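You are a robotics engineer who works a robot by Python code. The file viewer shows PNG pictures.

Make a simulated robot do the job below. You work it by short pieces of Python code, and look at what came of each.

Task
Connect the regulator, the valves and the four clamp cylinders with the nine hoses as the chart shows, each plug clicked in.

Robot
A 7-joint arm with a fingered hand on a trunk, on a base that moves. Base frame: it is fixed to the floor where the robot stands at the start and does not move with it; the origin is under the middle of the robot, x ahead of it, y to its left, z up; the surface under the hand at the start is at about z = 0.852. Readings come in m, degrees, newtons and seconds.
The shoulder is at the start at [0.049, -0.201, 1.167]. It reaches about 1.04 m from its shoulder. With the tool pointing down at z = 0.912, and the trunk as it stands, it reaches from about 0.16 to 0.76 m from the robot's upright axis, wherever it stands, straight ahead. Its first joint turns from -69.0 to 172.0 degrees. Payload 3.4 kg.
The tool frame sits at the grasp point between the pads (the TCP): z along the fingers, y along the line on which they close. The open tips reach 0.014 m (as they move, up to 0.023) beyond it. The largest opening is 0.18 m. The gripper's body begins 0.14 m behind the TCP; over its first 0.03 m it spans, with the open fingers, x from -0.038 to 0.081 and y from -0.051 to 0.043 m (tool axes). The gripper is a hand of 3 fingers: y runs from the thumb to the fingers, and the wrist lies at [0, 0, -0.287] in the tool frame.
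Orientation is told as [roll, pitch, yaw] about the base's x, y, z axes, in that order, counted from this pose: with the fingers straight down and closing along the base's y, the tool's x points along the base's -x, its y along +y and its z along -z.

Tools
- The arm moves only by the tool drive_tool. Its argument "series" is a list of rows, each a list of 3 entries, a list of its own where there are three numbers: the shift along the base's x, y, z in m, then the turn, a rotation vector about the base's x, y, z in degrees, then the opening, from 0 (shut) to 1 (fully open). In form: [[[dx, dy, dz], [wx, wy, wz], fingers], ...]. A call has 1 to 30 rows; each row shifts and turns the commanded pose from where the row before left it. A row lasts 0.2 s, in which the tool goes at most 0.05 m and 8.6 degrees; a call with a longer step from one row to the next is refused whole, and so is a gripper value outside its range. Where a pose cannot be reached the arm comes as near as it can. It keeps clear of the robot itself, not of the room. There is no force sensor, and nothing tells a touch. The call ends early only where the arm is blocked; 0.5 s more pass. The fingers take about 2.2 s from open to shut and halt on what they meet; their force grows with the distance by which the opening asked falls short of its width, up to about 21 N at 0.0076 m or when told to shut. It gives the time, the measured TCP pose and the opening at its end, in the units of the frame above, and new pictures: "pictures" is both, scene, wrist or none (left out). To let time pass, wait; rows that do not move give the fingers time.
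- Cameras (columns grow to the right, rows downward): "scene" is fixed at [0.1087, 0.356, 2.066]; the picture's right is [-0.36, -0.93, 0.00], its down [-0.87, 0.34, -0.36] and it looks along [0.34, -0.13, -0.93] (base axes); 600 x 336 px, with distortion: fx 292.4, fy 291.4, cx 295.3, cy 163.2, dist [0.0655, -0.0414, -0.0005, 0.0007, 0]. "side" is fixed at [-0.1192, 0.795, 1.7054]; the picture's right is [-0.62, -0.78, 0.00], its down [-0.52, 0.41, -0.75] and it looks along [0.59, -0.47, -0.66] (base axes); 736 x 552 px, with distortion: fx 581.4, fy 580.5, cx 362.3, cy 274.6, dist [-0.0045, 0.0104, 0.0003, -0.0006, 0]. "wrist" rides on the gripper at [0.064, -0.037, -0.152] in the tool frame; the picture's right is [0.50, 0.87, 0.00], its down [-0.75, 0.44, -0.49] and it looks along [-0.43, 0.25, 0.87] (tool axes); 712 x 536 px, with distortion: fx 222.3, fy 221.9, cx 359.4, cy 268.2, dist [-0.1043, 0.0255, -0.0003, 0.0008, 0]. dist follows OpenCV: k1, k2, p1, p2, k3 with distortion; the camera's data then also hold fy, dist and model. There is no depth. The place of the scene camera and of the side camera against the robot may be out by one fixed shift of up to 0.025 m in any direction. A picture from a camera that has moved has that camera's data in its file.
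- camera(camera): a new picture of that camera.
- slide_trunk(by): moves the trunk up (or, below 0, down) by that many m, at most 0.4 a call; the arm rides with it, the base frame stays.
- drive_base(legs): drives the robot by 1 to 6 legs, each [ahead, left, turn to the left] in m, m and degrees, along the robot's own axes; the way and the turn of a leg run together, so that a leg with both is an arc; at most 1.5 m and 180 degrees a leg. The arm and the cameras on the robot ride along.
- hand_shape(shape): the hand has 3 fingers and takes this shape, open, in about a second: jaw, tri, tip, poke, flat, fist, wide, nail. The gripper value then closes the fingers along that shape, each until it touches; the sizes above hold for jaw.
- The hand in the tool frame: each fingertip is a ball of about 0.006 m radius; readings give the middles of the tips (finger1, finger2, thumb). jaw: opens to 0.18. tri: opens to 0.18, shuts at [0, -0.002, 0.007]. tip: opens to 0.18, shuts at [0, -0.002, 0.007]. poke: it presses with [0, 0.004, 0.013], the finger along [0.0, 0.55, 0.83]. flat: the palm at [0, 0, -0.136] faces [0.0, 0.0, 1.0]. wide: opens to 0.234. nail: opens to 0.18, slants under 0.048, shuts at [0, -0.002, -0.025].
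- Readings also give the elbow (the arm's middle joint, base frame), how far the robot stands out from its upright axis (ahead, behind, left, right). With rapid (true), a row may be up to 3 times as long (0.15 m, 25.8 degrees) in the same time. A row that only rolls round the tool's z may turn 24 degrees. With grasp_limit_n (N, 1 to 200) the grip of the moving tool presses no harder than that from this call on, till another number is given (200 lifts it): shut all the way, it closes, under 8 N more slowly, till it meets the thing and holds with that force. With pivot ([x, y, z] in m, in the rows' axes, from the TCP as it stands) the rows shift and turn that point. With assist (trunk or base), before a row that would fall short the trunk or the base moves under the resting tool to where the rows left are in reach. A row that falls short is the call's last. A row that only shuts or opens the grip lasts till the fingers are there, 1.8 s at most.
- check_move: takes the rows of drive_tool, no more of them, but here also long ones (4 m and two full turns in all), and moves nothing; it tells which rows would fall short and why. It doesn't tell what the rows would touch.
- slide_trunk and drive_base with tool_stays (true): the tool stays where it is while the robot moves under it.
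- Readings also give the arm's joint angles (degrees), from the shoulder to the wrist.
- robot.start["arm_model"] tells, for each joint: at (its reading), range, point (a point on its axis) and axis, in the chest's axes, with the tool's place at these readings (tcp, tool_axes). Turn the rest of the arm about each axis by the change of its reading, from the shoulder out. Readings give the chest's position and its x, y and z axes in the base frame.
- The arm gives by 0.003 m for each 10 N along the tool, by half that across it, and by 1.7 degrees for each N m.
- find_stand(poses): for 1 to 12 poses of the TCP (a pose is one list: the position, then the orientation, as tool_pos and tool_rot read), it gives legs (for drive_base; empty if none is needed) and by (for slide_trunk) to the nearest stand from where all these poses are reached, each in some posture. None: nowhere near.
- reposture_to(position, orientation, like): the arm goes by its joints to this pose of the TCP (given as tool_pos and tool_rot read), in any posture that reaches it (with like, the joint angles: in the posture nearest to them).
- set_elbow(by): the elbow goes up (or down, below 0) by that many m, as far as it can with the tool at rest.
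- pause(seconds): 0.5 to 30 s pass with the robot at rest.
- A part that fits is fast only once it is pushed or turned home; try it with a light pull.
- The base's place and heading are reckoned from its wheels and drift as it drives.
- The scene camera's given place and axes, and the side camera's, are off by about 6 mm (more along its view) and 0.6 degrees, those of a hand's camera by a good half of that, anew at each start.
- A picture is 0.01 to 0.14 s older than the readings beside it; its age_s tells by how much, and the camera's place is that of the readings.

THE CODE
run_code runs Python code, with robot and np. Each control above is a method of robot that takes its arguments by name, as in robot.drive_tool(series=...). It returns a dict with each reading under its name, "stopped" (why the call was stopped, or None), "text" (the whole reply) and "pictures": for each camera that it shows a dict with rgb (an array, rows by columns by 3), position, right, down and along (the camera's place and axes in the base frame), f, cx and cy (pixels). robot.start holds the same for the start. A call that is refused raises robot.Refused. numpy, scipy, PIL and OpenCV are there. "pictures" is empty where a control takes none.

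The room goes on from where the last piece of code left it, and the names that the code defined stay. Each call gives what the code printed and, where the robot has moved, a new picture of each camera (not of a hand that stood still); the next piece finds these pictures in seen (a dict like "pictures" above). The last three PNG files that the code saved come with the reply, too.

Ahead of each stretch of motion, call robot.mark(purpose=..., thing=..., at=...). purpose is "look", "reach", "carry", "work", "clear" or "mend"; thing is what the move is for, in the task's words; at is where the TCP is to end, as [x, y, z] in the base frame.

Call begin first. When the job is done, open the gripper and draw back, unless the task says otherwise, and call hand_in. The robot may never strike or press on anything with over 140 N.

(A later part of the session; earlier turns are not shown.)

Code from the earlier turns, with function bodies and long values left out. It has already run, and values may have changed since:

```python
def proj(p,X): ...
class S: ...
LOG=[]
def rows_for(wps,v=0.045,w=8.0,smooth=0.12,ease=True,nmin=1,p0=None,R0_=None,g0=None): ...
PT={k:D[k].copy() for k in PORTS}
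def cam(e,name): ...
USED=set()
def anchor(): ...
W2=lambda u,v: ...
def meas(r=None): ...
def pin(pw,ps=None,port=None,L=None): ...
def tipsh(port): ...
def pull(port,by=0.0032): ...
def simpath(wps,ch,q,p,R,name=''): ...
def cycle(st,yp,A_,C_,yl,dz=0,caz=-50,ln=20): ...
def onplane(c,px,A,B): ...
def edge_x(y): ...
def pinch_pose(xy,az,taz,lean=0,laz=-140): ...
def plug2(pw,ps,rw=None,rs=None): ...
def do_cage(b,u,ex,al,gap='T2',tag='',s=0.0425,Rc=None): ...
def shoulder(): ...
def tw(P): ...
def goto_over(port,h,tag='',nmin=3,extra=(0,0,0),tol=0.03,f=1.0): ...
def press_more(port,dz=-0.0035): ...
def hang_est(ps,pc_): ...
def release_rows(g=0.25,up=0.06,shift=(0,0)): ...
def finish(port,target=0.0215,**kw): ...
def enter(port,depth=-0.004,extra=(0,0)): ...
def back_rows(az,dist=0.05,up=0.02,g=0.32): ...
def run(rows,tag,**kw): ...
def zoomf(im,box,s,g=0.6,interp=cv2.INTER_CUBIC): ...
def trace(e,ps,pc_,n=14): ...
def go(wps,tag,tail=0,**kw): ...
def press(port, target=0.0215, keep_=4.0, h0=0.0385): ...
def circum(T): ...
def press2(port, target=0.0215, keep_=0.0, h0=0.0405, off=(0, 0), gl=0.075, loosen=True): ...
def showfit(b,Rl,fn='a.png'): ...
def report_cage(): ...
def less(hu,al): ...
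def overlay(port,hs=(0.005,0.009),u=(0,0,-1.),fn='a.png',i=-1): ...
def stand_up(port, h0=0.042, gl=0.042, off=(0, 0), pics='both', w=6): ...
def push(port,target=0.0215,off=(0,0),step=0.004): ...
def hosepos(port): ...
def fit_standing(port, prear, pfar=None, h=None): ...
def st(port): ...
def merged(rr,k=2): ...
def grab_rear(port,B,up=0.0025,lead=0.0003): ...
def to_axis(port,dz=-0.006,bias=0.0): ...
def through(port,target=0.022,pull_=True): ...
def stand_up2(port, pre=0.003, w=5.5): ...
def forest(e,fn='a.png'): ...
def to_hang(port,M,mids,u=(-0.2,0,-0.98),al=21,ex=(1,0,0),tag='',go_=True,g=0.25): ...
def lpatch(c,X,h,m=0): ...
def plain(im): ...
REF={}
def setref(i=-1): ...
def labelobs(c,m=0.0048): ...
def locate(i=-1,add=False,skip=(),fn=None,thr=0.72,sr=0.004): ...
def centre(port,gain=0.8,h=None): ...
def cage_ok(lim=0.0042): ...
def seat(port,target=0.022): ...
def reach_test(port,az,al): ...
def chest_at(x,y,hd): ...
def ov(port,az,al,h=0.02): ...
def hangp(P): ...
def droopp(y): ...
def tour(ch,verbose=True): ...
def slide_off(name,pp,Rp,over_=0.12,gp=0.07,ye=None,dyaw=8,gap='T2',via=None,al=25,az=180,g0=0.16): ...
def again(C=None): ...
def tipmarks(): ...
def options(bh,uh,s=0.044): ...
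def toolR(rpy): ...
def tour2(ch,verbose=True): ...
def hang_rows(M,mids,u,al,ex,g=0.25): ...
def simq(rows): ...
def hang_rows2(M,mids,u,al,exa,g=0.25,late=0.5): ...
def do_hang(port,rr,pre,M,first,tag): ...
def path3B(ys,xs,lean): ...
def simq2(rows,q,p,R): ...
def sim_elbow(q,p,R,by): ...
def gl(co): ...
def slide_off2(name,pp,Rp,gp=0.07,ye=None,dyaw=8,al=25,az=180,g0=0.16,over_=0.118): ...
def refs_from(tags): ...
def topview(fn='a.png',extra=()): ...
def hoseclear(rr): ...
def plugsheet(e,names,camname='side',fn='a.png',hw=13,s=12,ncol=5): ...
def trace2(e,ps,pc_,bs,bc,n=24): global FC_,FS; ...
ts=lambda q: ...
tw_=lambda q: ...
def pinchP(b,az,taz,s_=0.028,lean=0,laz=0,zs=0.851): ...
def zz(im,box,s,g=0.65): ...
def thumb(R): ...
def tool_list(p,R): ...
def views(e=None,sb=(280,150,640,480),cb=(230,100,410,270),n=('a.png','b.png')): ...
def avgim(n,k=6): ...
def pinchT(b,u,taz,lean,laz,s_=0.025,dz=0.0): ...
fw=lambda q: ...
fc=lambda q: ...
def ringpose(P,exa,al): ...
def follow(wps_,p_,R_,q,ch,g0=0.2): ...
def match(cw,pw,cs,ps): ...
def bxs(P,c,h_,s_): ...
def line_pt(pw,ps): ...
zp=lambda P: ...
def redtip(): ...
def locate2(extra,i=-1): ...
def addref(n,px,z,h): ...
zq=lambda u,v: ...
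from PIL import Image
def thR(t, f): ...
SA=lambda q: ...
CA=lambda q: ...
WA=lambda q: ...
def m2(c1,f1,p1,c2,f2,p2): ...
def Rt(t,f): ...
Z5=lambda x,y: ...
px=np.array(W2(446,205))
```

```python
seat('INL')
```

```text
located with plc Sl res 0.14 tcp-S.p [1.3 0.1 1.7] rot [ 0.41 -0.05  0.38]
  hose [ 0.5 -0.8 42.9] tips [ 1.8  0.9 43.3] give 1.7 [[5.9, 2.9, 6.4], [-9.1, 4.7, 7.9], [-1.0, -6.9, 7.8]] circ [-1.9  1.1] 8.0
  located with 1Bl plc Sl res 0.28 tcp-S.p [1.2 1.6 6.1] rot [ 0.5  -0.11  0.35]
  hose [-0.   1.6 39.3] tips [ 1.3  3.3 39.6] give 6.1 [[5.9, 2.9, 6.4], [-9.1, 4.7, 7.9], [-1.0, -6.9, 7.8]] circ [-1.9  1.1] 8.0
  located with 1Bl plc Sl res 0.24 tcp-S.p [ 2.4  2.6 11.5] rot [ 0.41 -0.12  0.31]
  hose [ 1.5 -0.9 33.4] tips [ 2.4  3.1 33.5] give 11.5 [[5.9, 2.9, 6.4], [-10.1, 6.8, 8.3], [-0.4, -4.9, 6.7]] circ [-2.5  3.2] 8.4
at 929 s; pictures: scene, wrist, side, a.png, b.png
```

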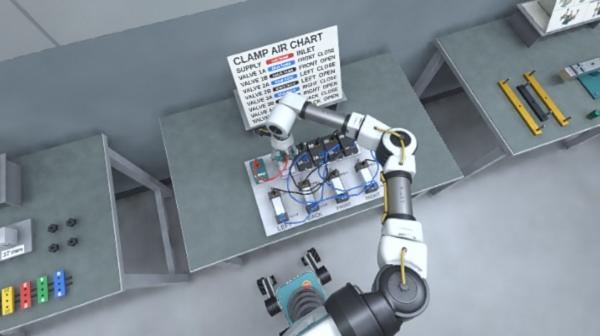

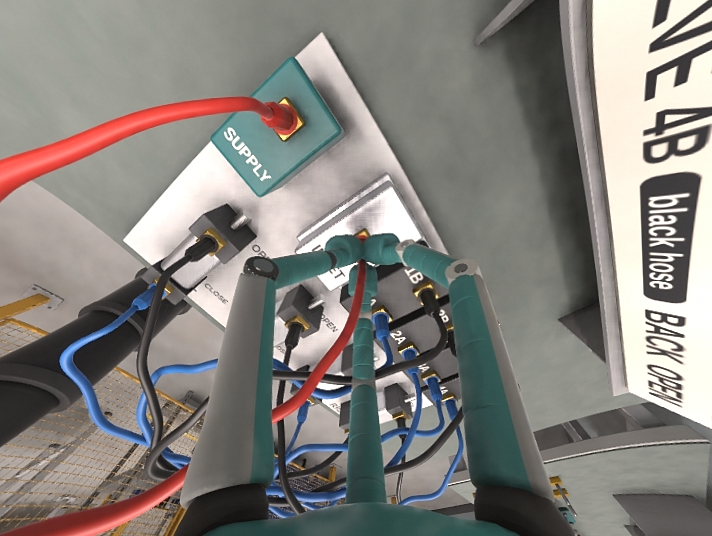

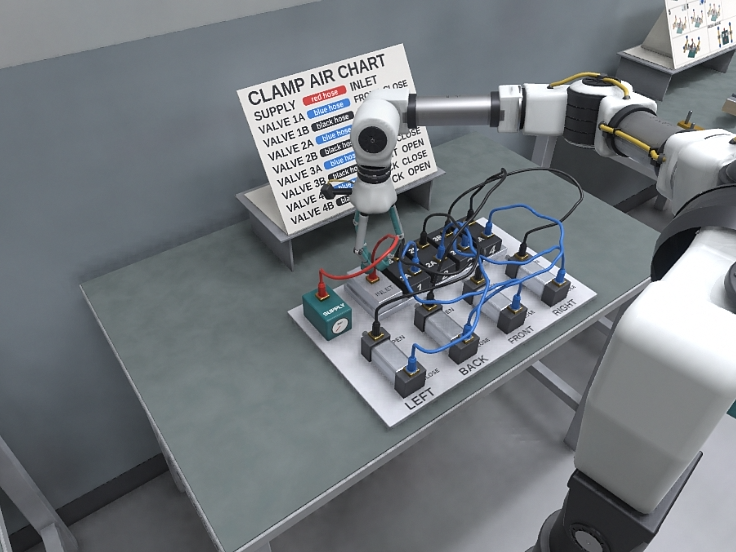

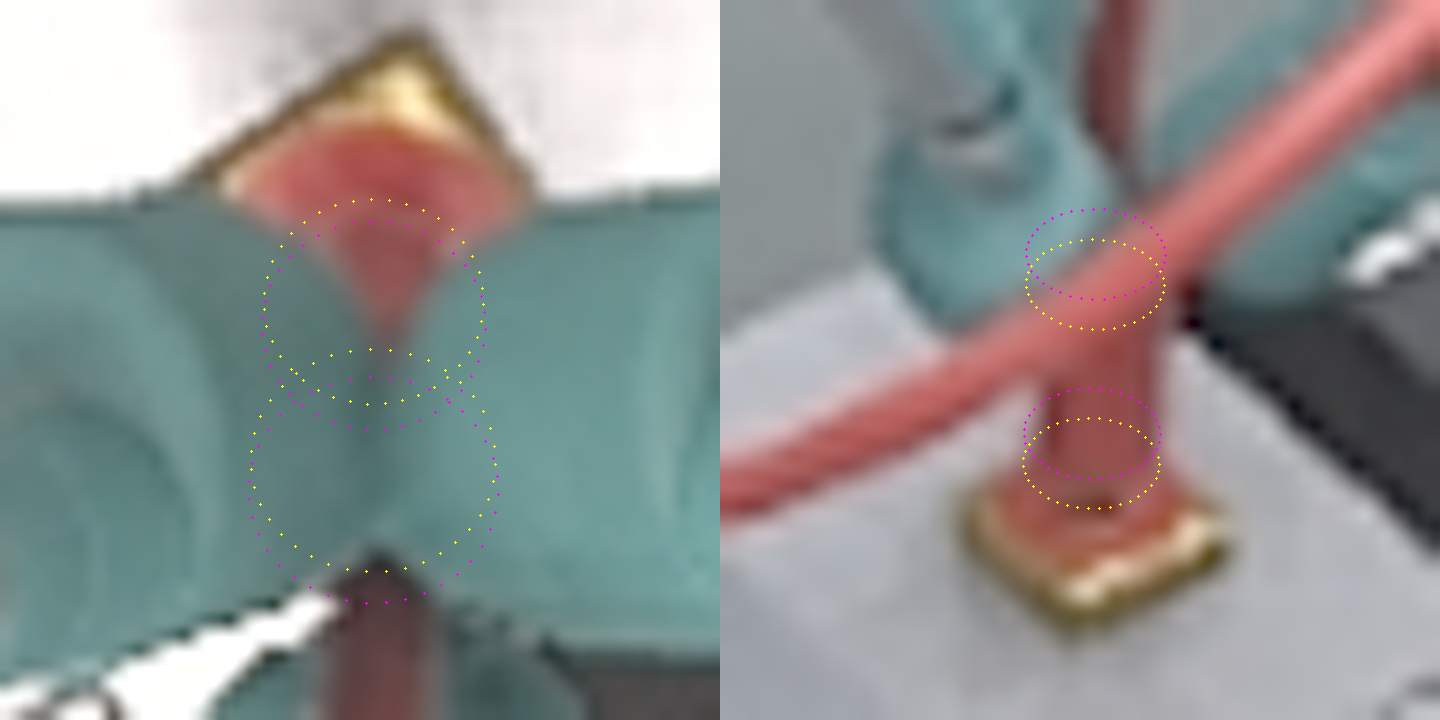

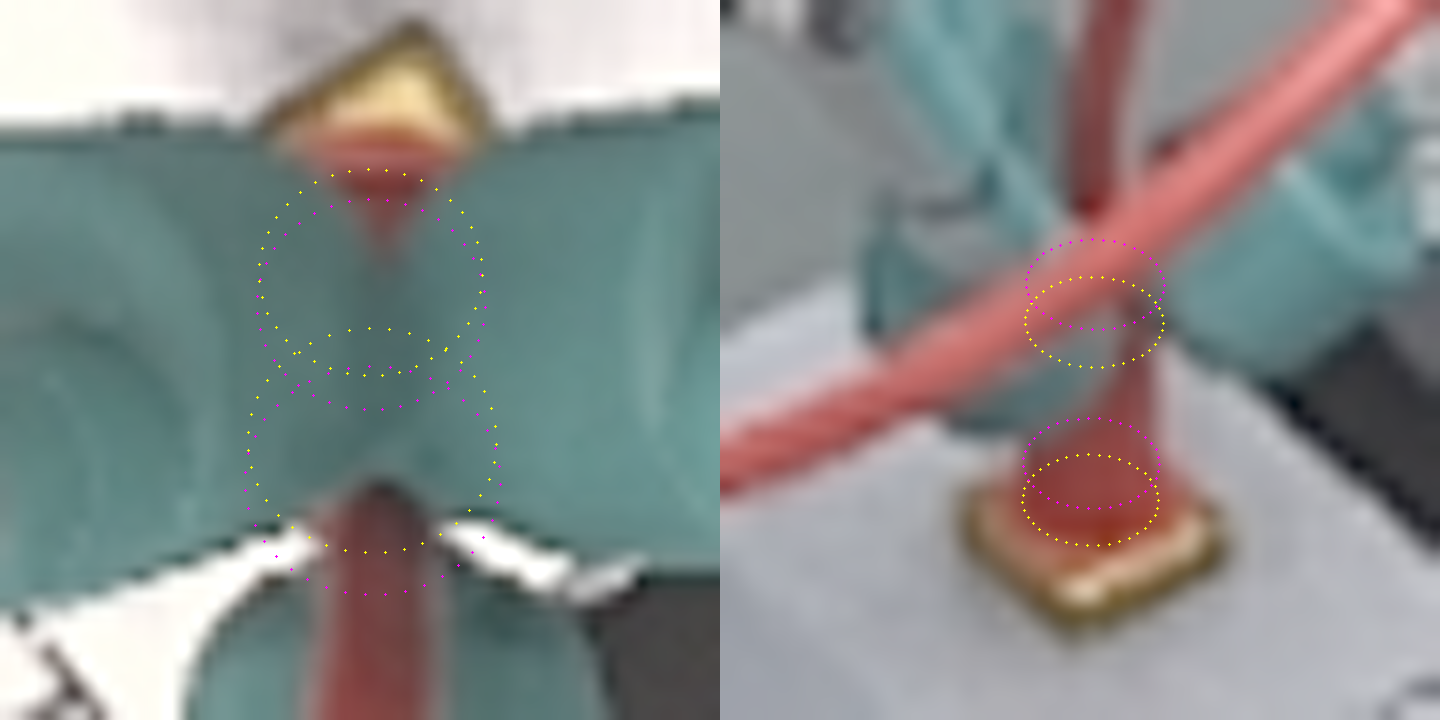

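```python
im=avgim('side',10); cs=cam(LOG[-1],'side'); ims=[]
for k in ('SUP','INL'):
    q=proj(cs,PT[k])[0].round().astype(int); ims.append(zz(im,(q[0]-12,q[1]-18,q[0]+12,q[1]+10),28,0.8))
Image.fromarray(np.hstack(ims)).save('a.png'); print(meas()[0]-PT['INL'],S.p-PT['INL'])
```

```text
[-0.0005  0.0048  0.0391] [0.0001 0.0005 0.029 ]
at 929 s; pictures: a.png
```

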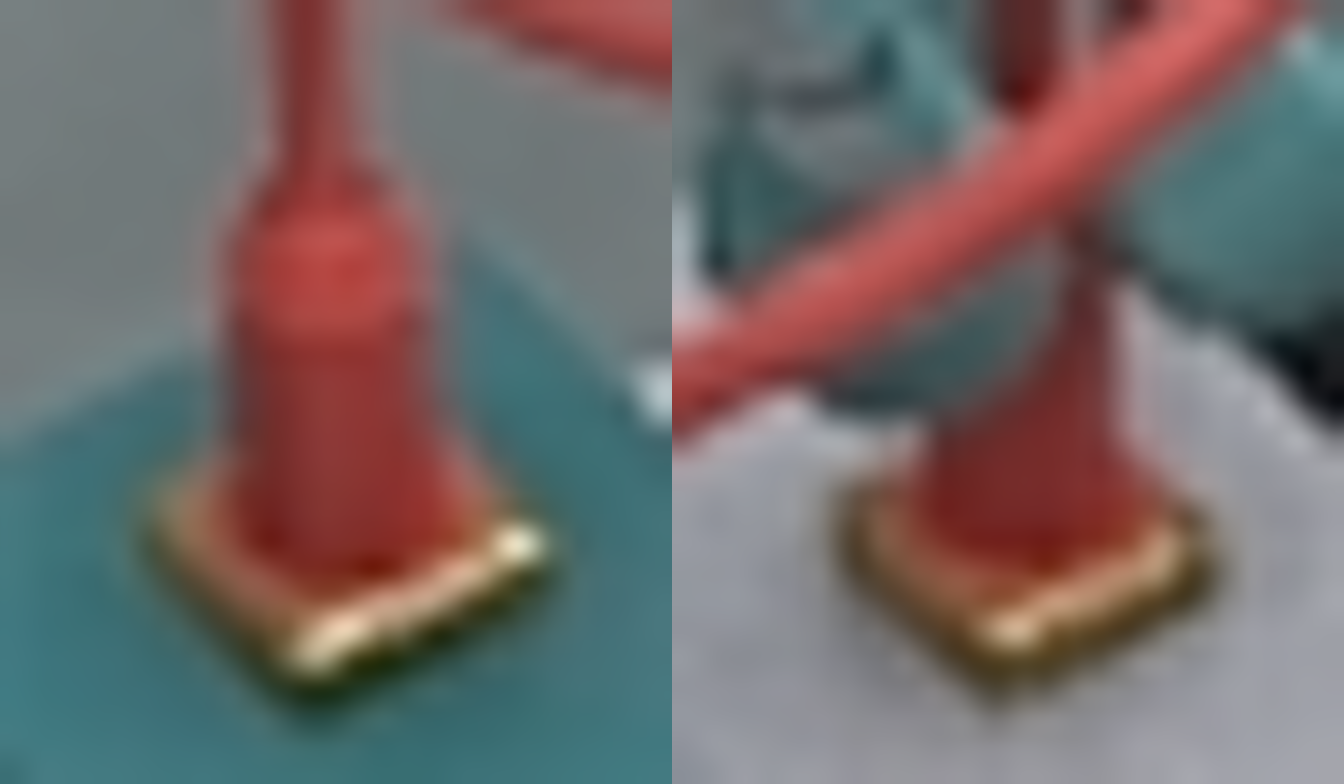

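```python
print(S.defl); S.defl=0.0105
robot.mark(purpose='work',thing='light pull on the plug in INLET',at=(PT['INL']+[0,0,0.043]).tolist())
pull('INL',by=0.0045); print((np.array(S.r['fingertips'])*1e3).round(1).tolist(), meas()[0]-PT['INL'],S.p-PT['INL']); overlay('INL',hs=(0,0.005))
views(sb=(280,170,500,370),cb=(240,110,350,220),n=('b.png','c.png'))
```

```text
0.011507348427699404
  located with plc Sl res 0.1 tcp-S.p [ 1.1  1.3 -1.4] rot [0.21 0.14 0.24]
  pulled: tips [ 1.1  1.8 36.6] give -1.4 mm
[[4.8, 2.6, 7.5], [-8.9, 6.6, 9.1], [-0.6, -6.2, 8.4]] [-0.0005  0.0033  0.044 ] [0.0001 0.0005 0.045 ]
at 930 s; pictures: scene, wrist, side, a.png, b.png, c.png
```

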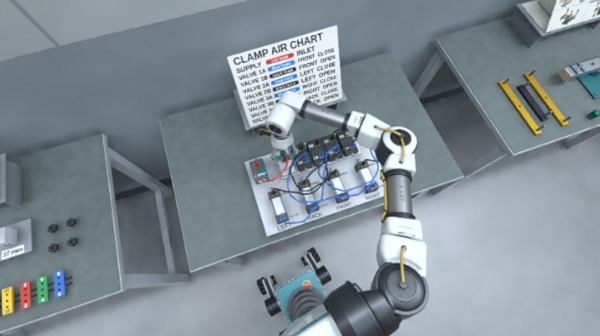

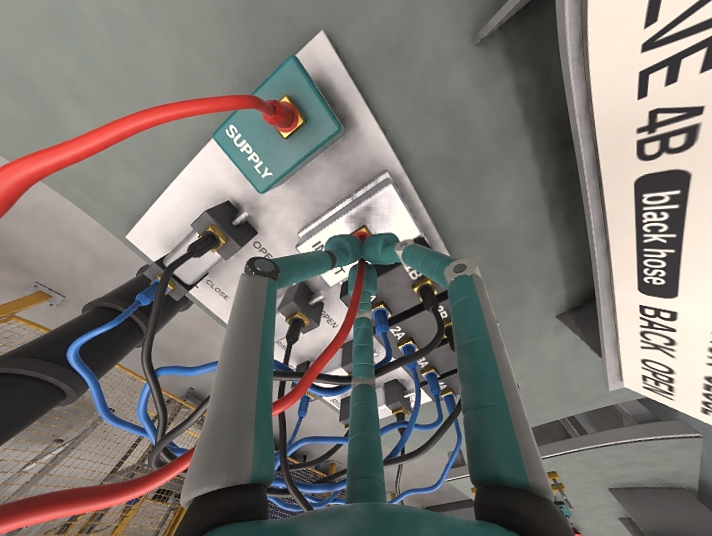

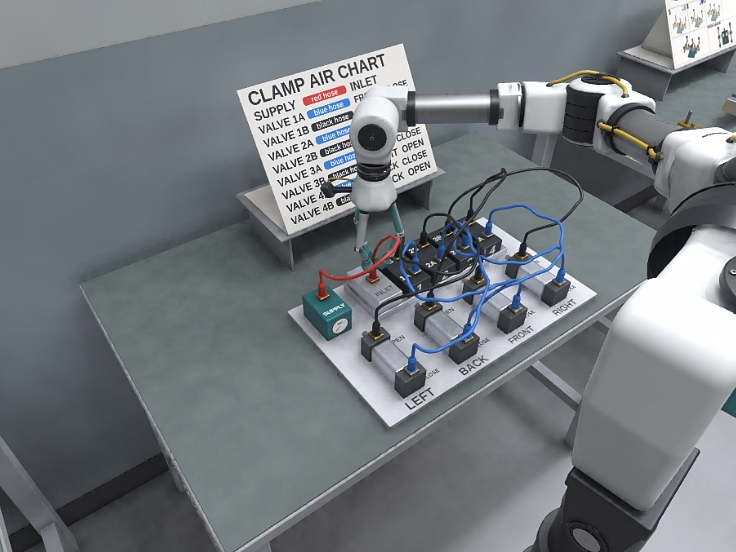

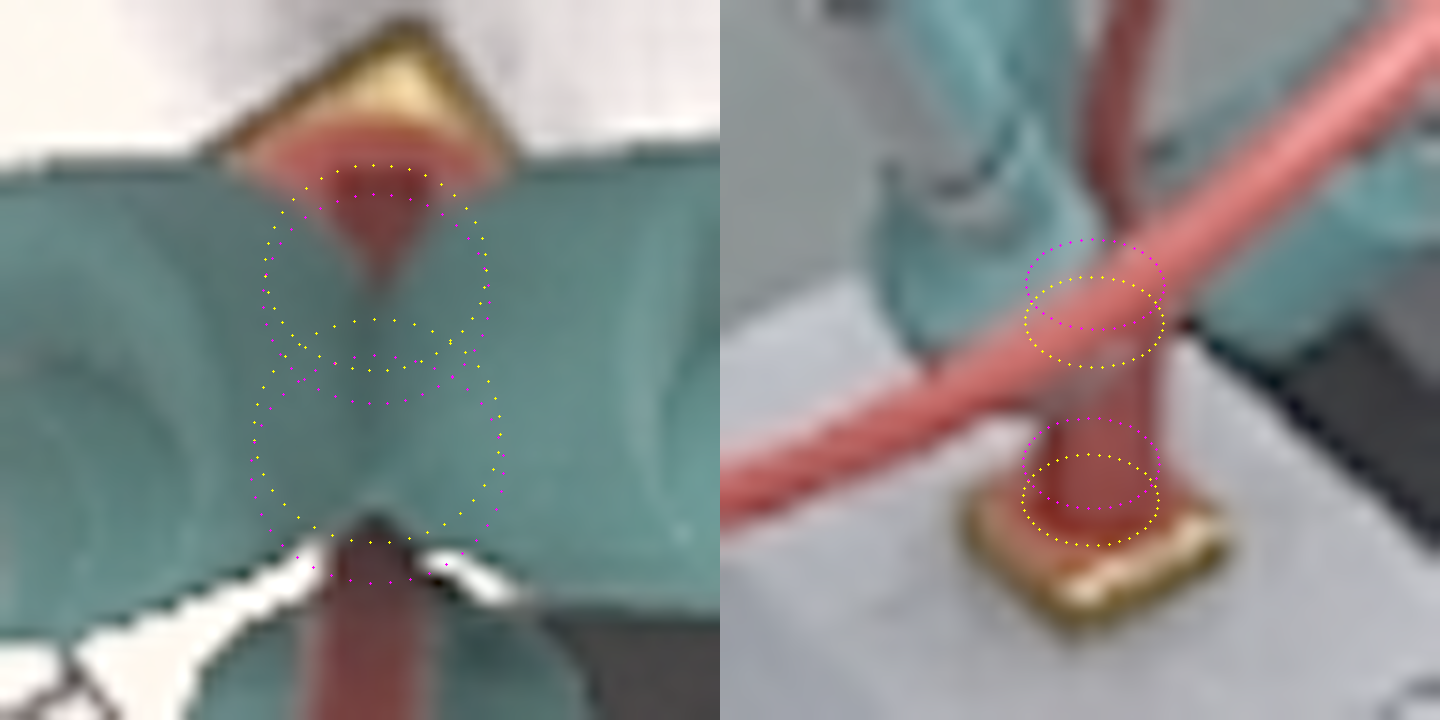

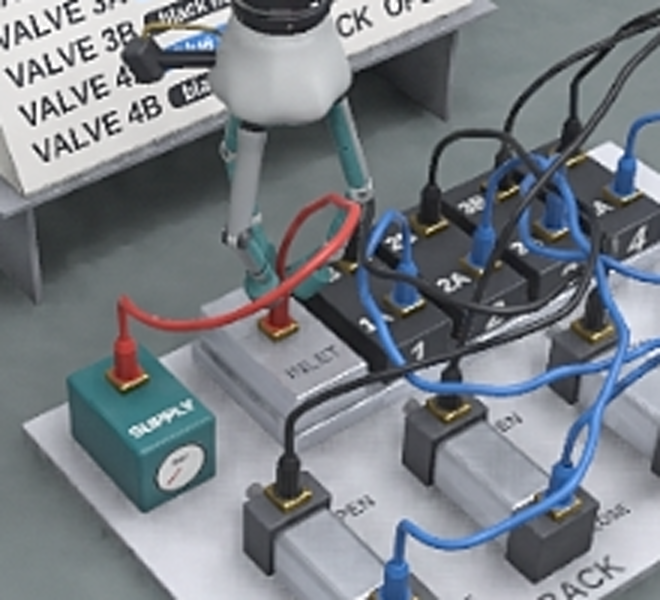

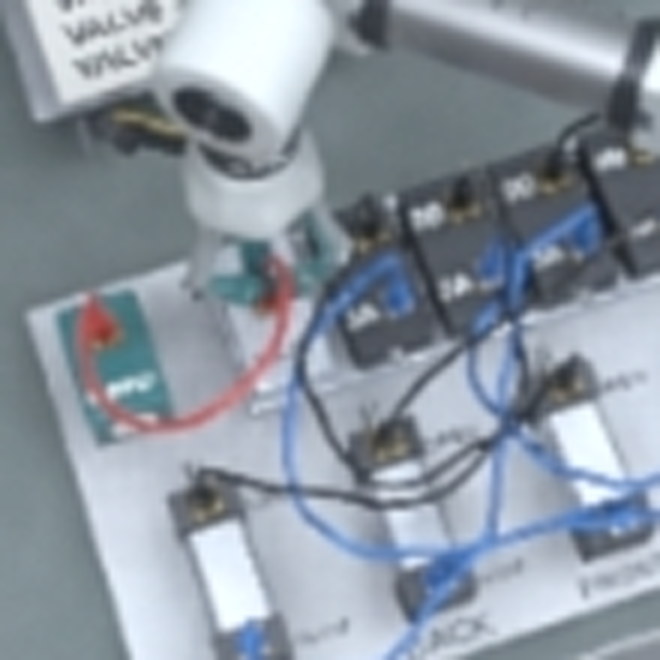

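```python
USED.add('INL'); anchor()
rows,p1,w1=back_rows(12,0.042,up=0.015,g=0.28)
w2=(w1[0]+np.array([0.006,0.012,0.03]),S.R,0.28,0.02)
rr=rows+rows_for([w1,w2],p0=p1,g0=0.28)
robot.mark(purpose='clear',thing='red hose plug in INLET',at=w2[0].tolist())
run(rr,'left INL')
views(sb=(280,150,500,370),cb=(240,100,350,220))
```

```text
least clearance 28.8 mm ('pINL', 24) row 0 of 7
t 931.7 stop None pos [0.6106 0.2668 1.0041] err [-0.1  1.9  4.3] rot [ 0.4 -0.1  0.5] w 0.0510 q [81, 36, -82, 68, -98, 90, -74] tips [[27.6, 16.2, 7.1], [-28.2, 15.3, 7.6], [-0.6, -32.4, 7.0]]
at 932 s; pictures: scene, wrist, side, a.png, b.png
```

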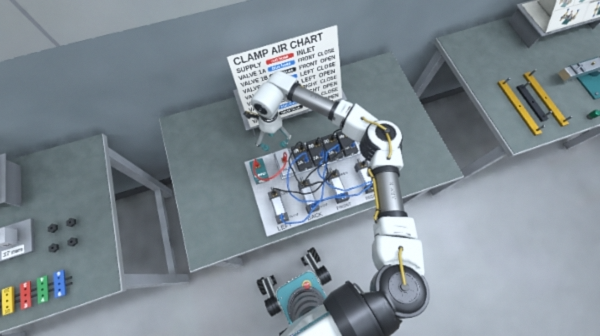

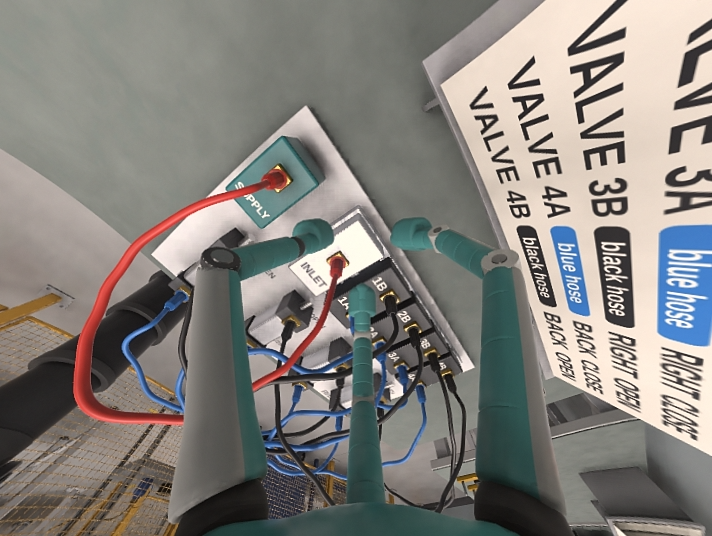

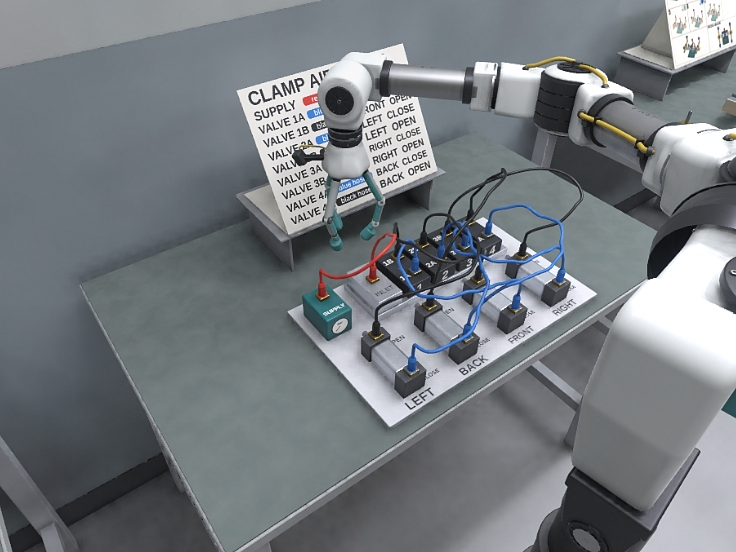

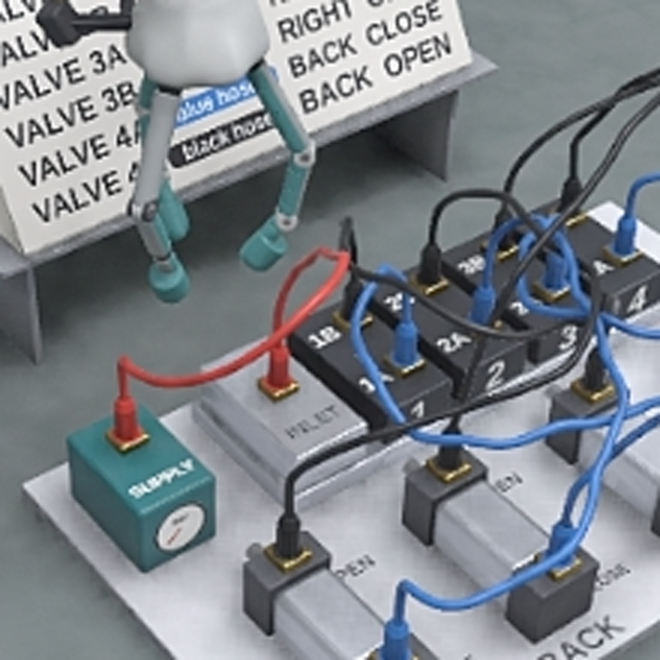

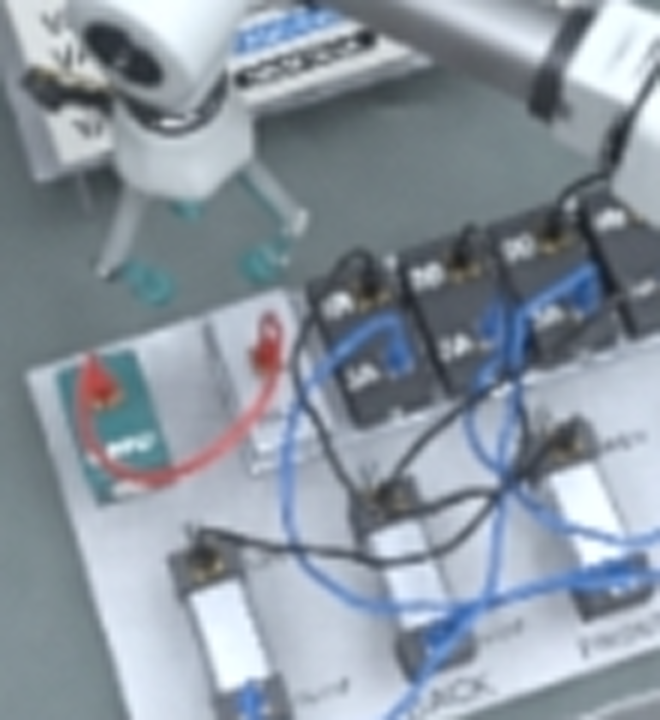

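```python
e=LOG[-1]
ef={'tag':'final','r':e['r'],'pics':{k:dict(v) for k,v in e['pics'].items()}}
ef['pics']['side']['rgb']=avgim('side',10).astype(np.uint8) if avgim('side',1).dtype!=np.uint8 else avgim('side',10)
plugsheet(ef,['SUP','INL','1A','2A','3A','4A','1B','2B','3B','4B'],fn='a.png',hw=13,s=12,ncol=5)
plugsheet(ef,['LO','BO','FO','RO','LC','BC','FC','RC'],fn='b.png',hw=13,s=14,ncol=4)
Image.fromarray(zz(ef['pics']['side']['rgb'],(295,155,605,410),5,0.8)).save('c.png')
```

```text
at 932 s; pictures: a.png, b.png, c.png
```

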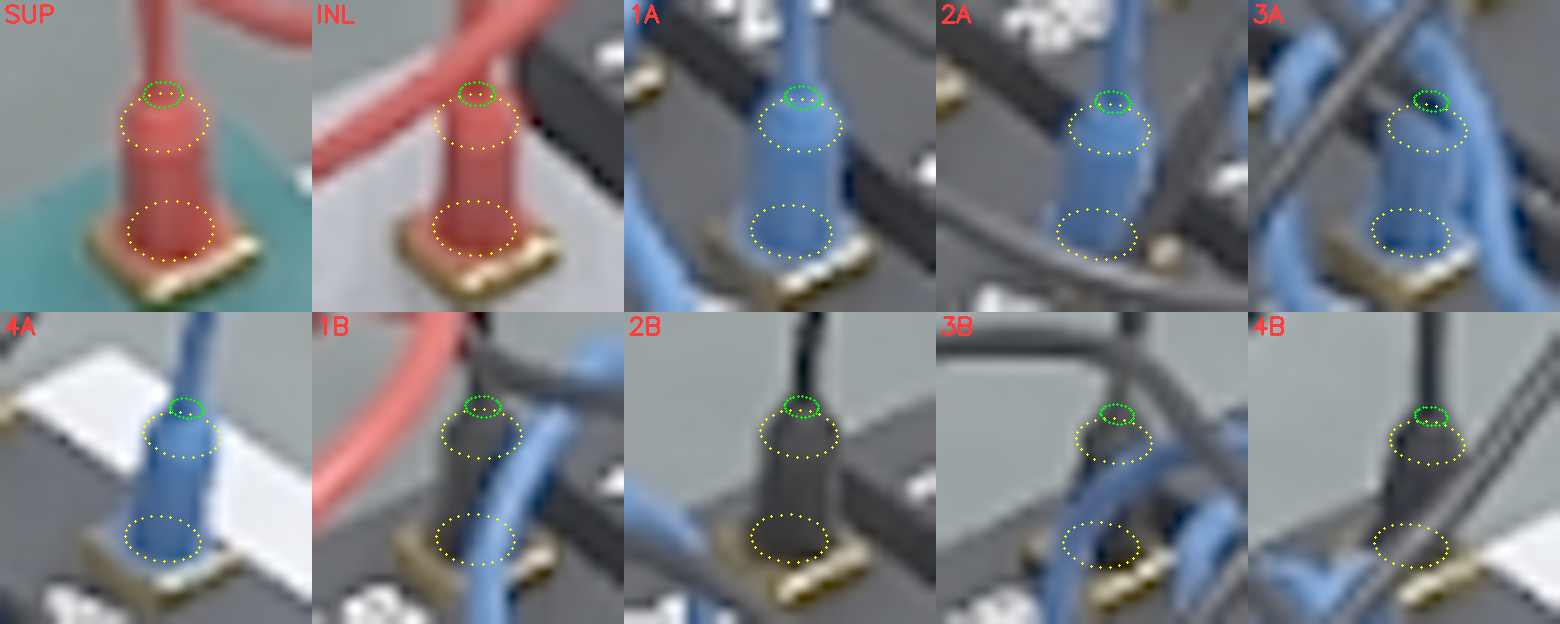

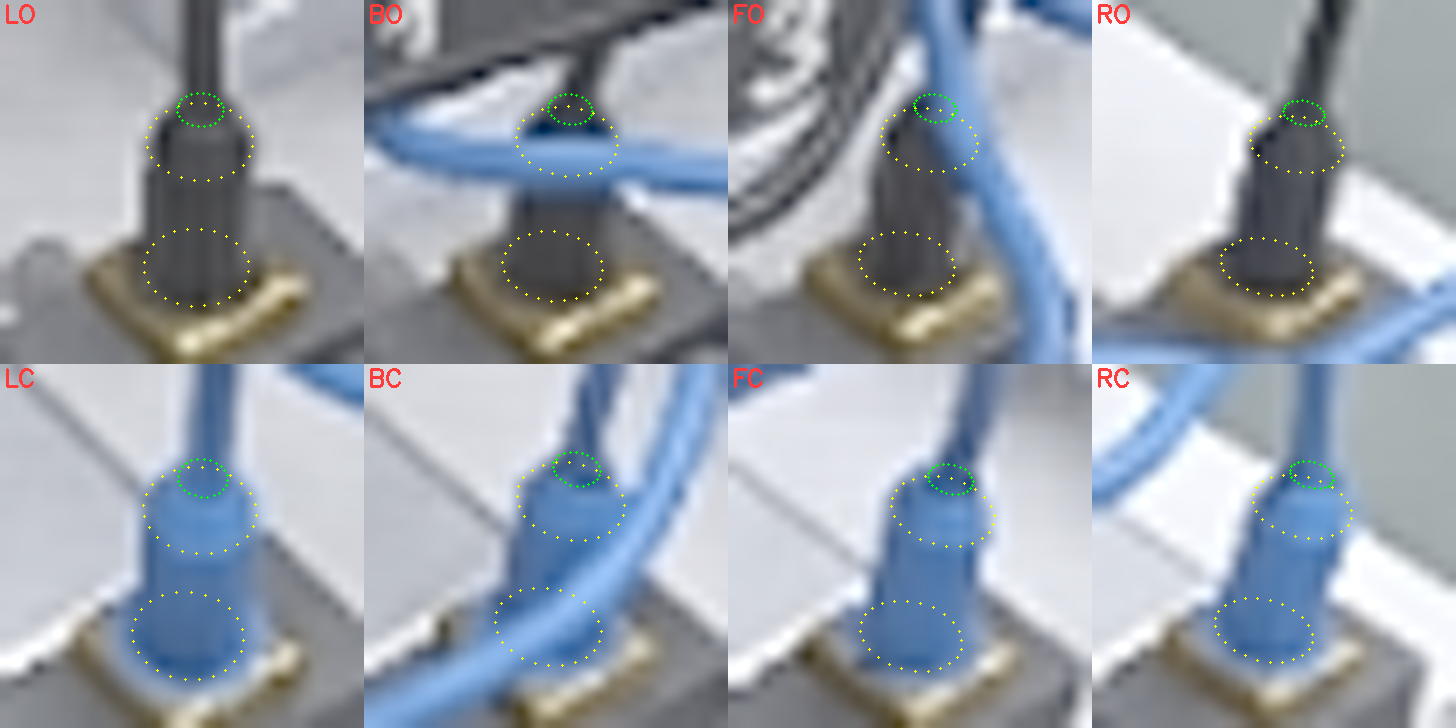

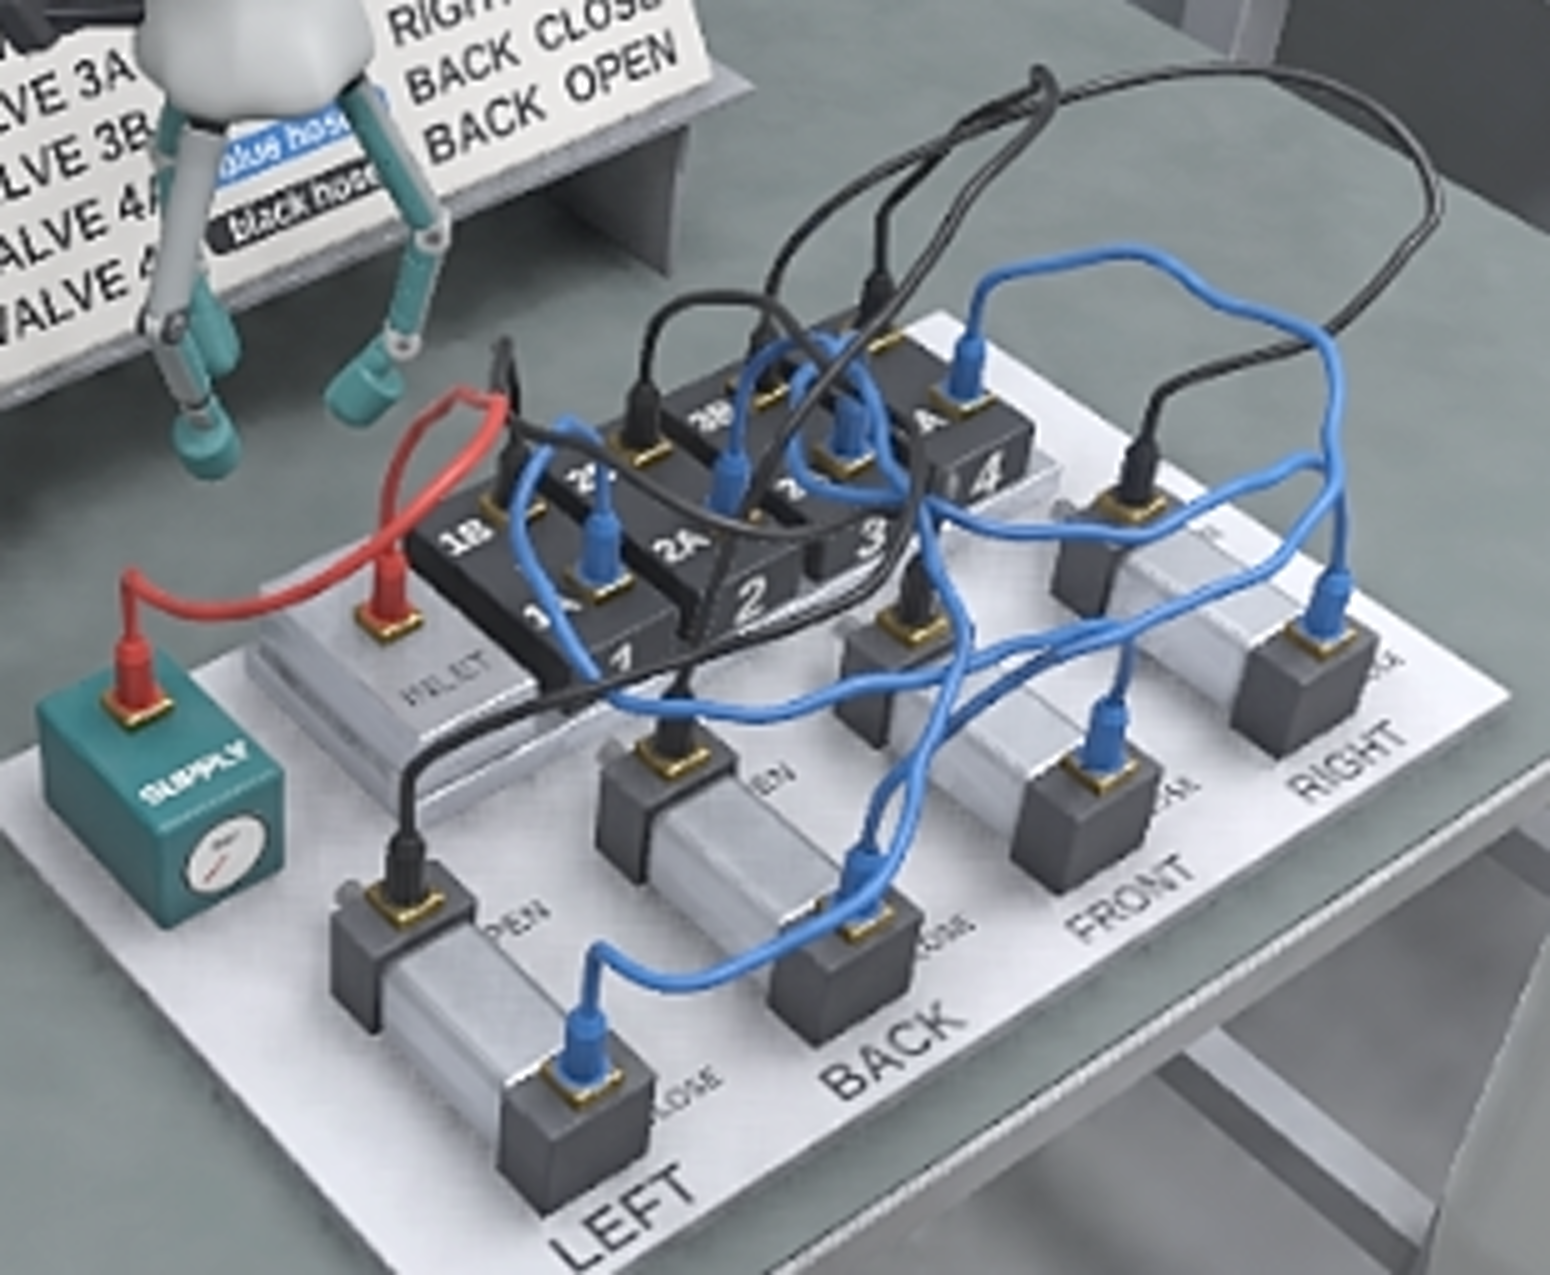

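```python
wps=[(np.array([0.612,0.29,1.14]),S.R,0.3,0.04),(np.array([0.57,0.38,1.23]),S.R,0.65,0.035),(np.array([0.50,0.46,1.25]),S.R,1.0,0.03)]
rr=rows_for(wps); print(len(rr)); Q,E=simq(rr); print(Q[-1].round(0),np.max(E))
robot.mark(purpose='clear',thing='finished hose connections',at=wps[-1][0].tolist())
run(rr,'drawn back')
e=LOG[-1]
Image.fromarray(zz(avgim('side',8),(225,35,455,245),5,0.9)).save('c.png')
ew=LOG[[l['tag'] for l in LOG].index('left INL')]
ew['cam']=cam(ew,'wrist')
plugsheet(ew,['INL','SUP','1B','2B','3B','4B','3A','4A','BO','FO'],camname='wrist',fn='a.png',hw=17,s=9,ncol=5)
Image.fromarray(zz(avgim('scene',8),(235,110,415,245),8,0.85)).save('b.png')
```

```text
12
[110.  17. -93.  70. -73.  99. -51.] 0.0001818081997417066
  least clearance 92.5 mm ('shelf', 0) row 0 of 12
t 934.9 stop None pos [0.4994 0.4615 1.2534] err [-0.6  1.5  3.4] rot [ 0.3 -0.   0.5] w 0.1736 q [107, 17, -88, 71, -77, 102, -50] tips [[79.7, 47.5, 8.6], [-80.9, 45.6, 6.6], [-0.4, -92.9, 7.0]]
at 935 s; pictures: scene, wrist, side, c.png, a.png, b.png
```

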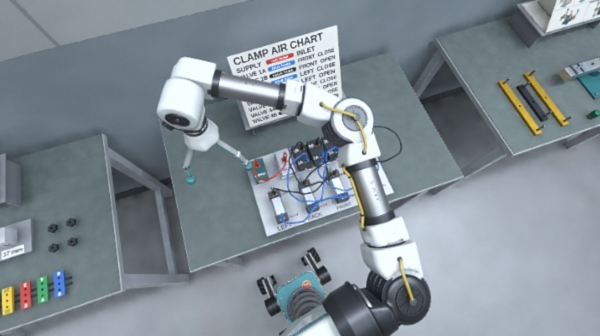

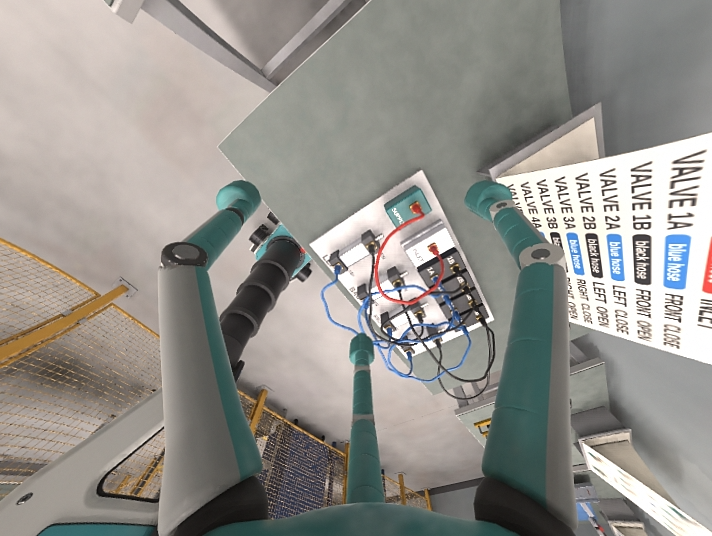

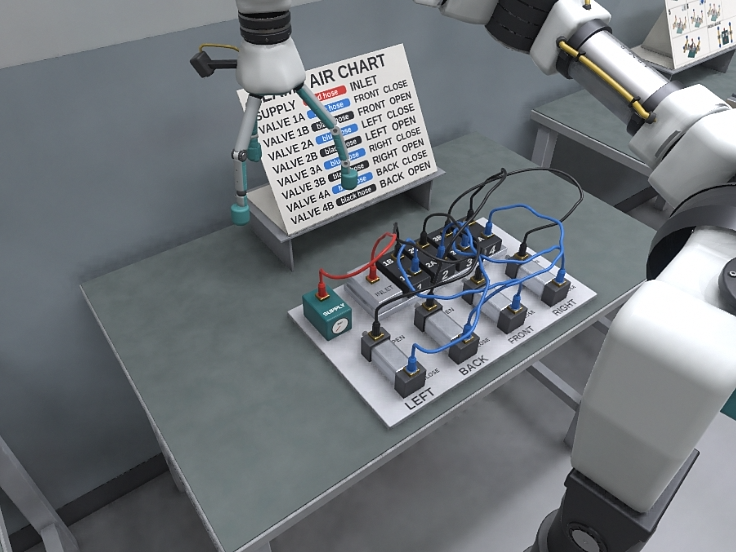

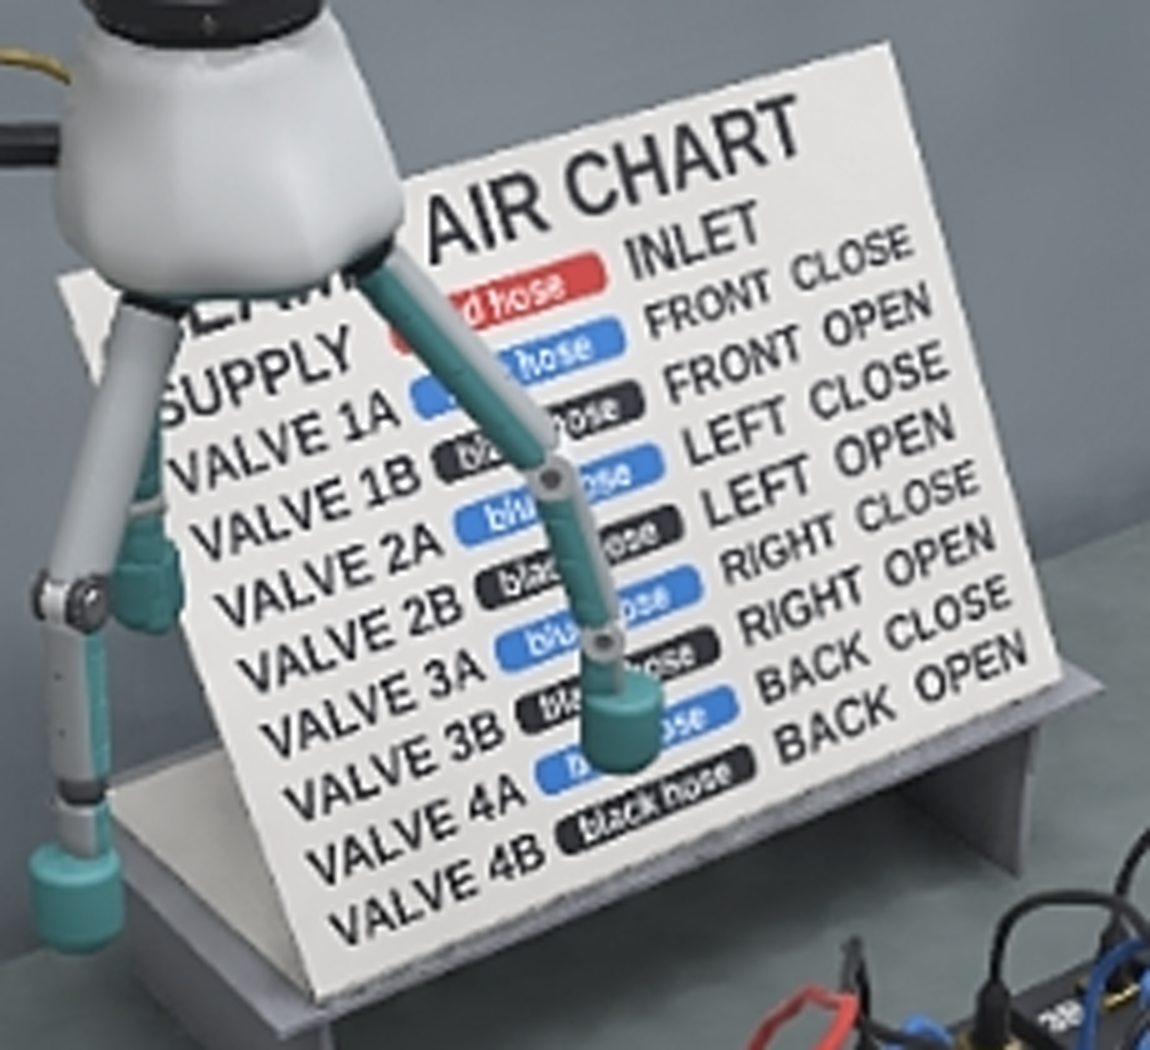

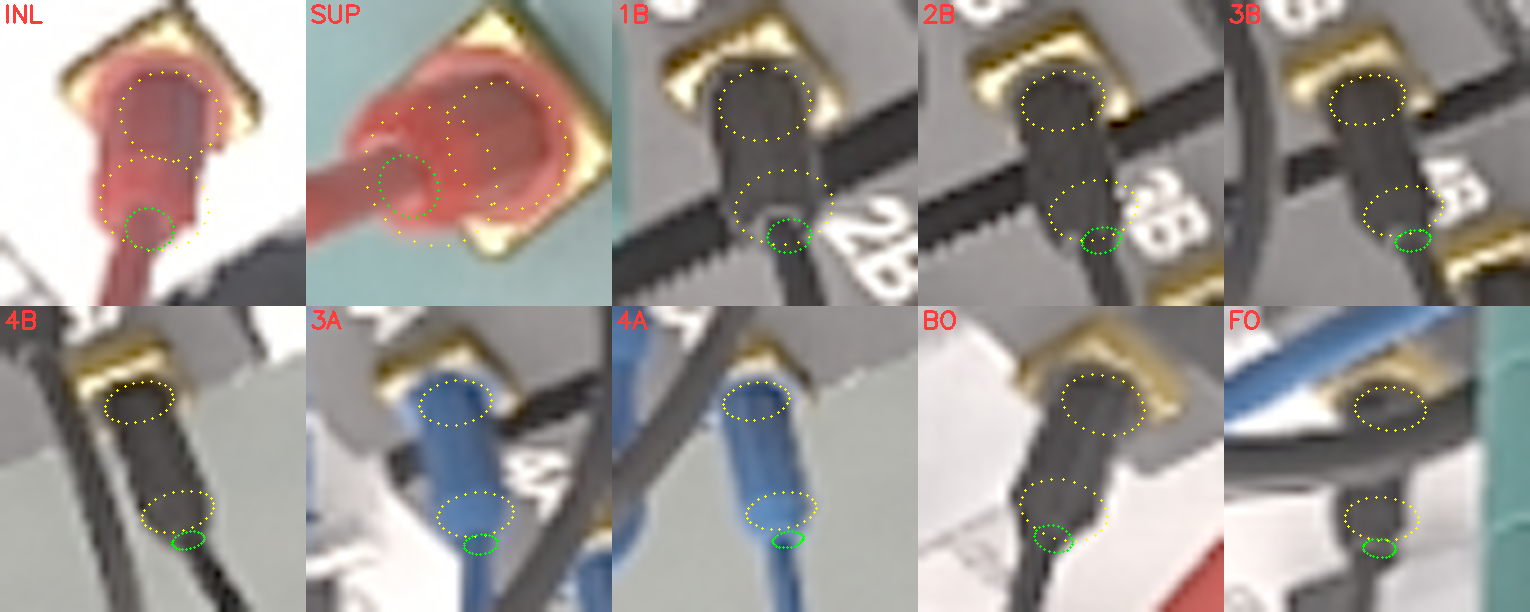

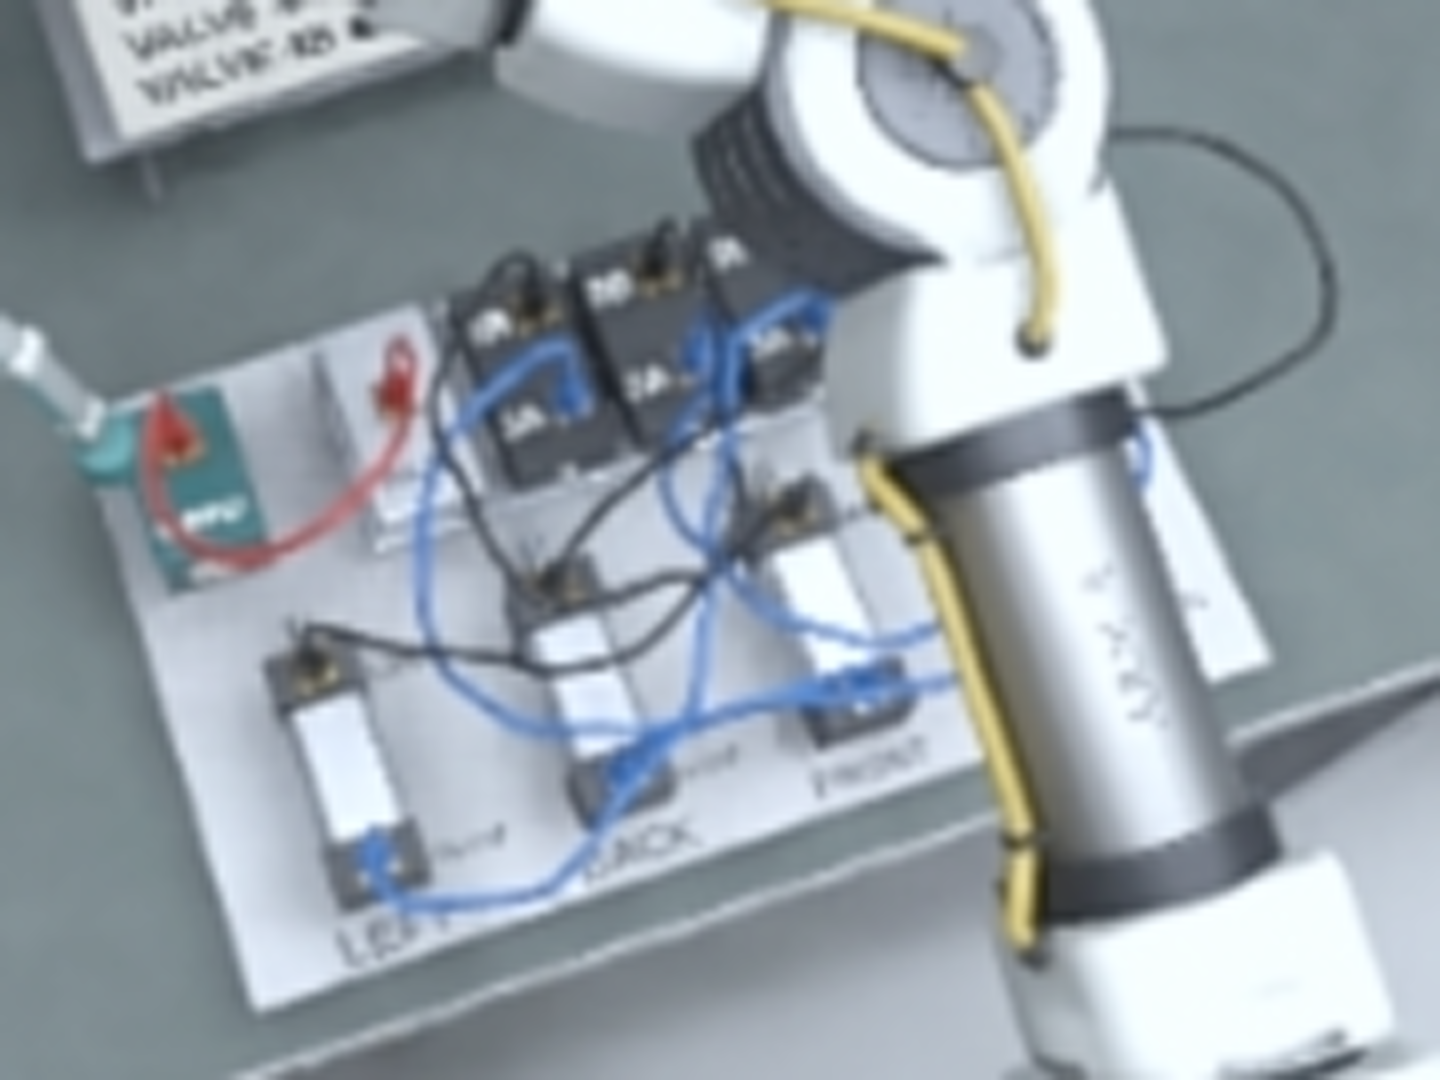

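```python
Image.fromarray(zz(avgim('wrist',10),(345,225,505,405),7,0.75)).save('a.png')
Image.fromarray(zz(avgim('side',12),(410,195,520,305),11,0.55)).save('b.png')
ei=LOG[[l['tag'] for l in LOG].index('press INL b')]
Image.fromarray(zz(ei['pics']['side']['rgb'],(395,195,520,320),10,0.55)).save('c.png')
```

```text
at 935 s; pictures: a.png, b.png, c.png
```

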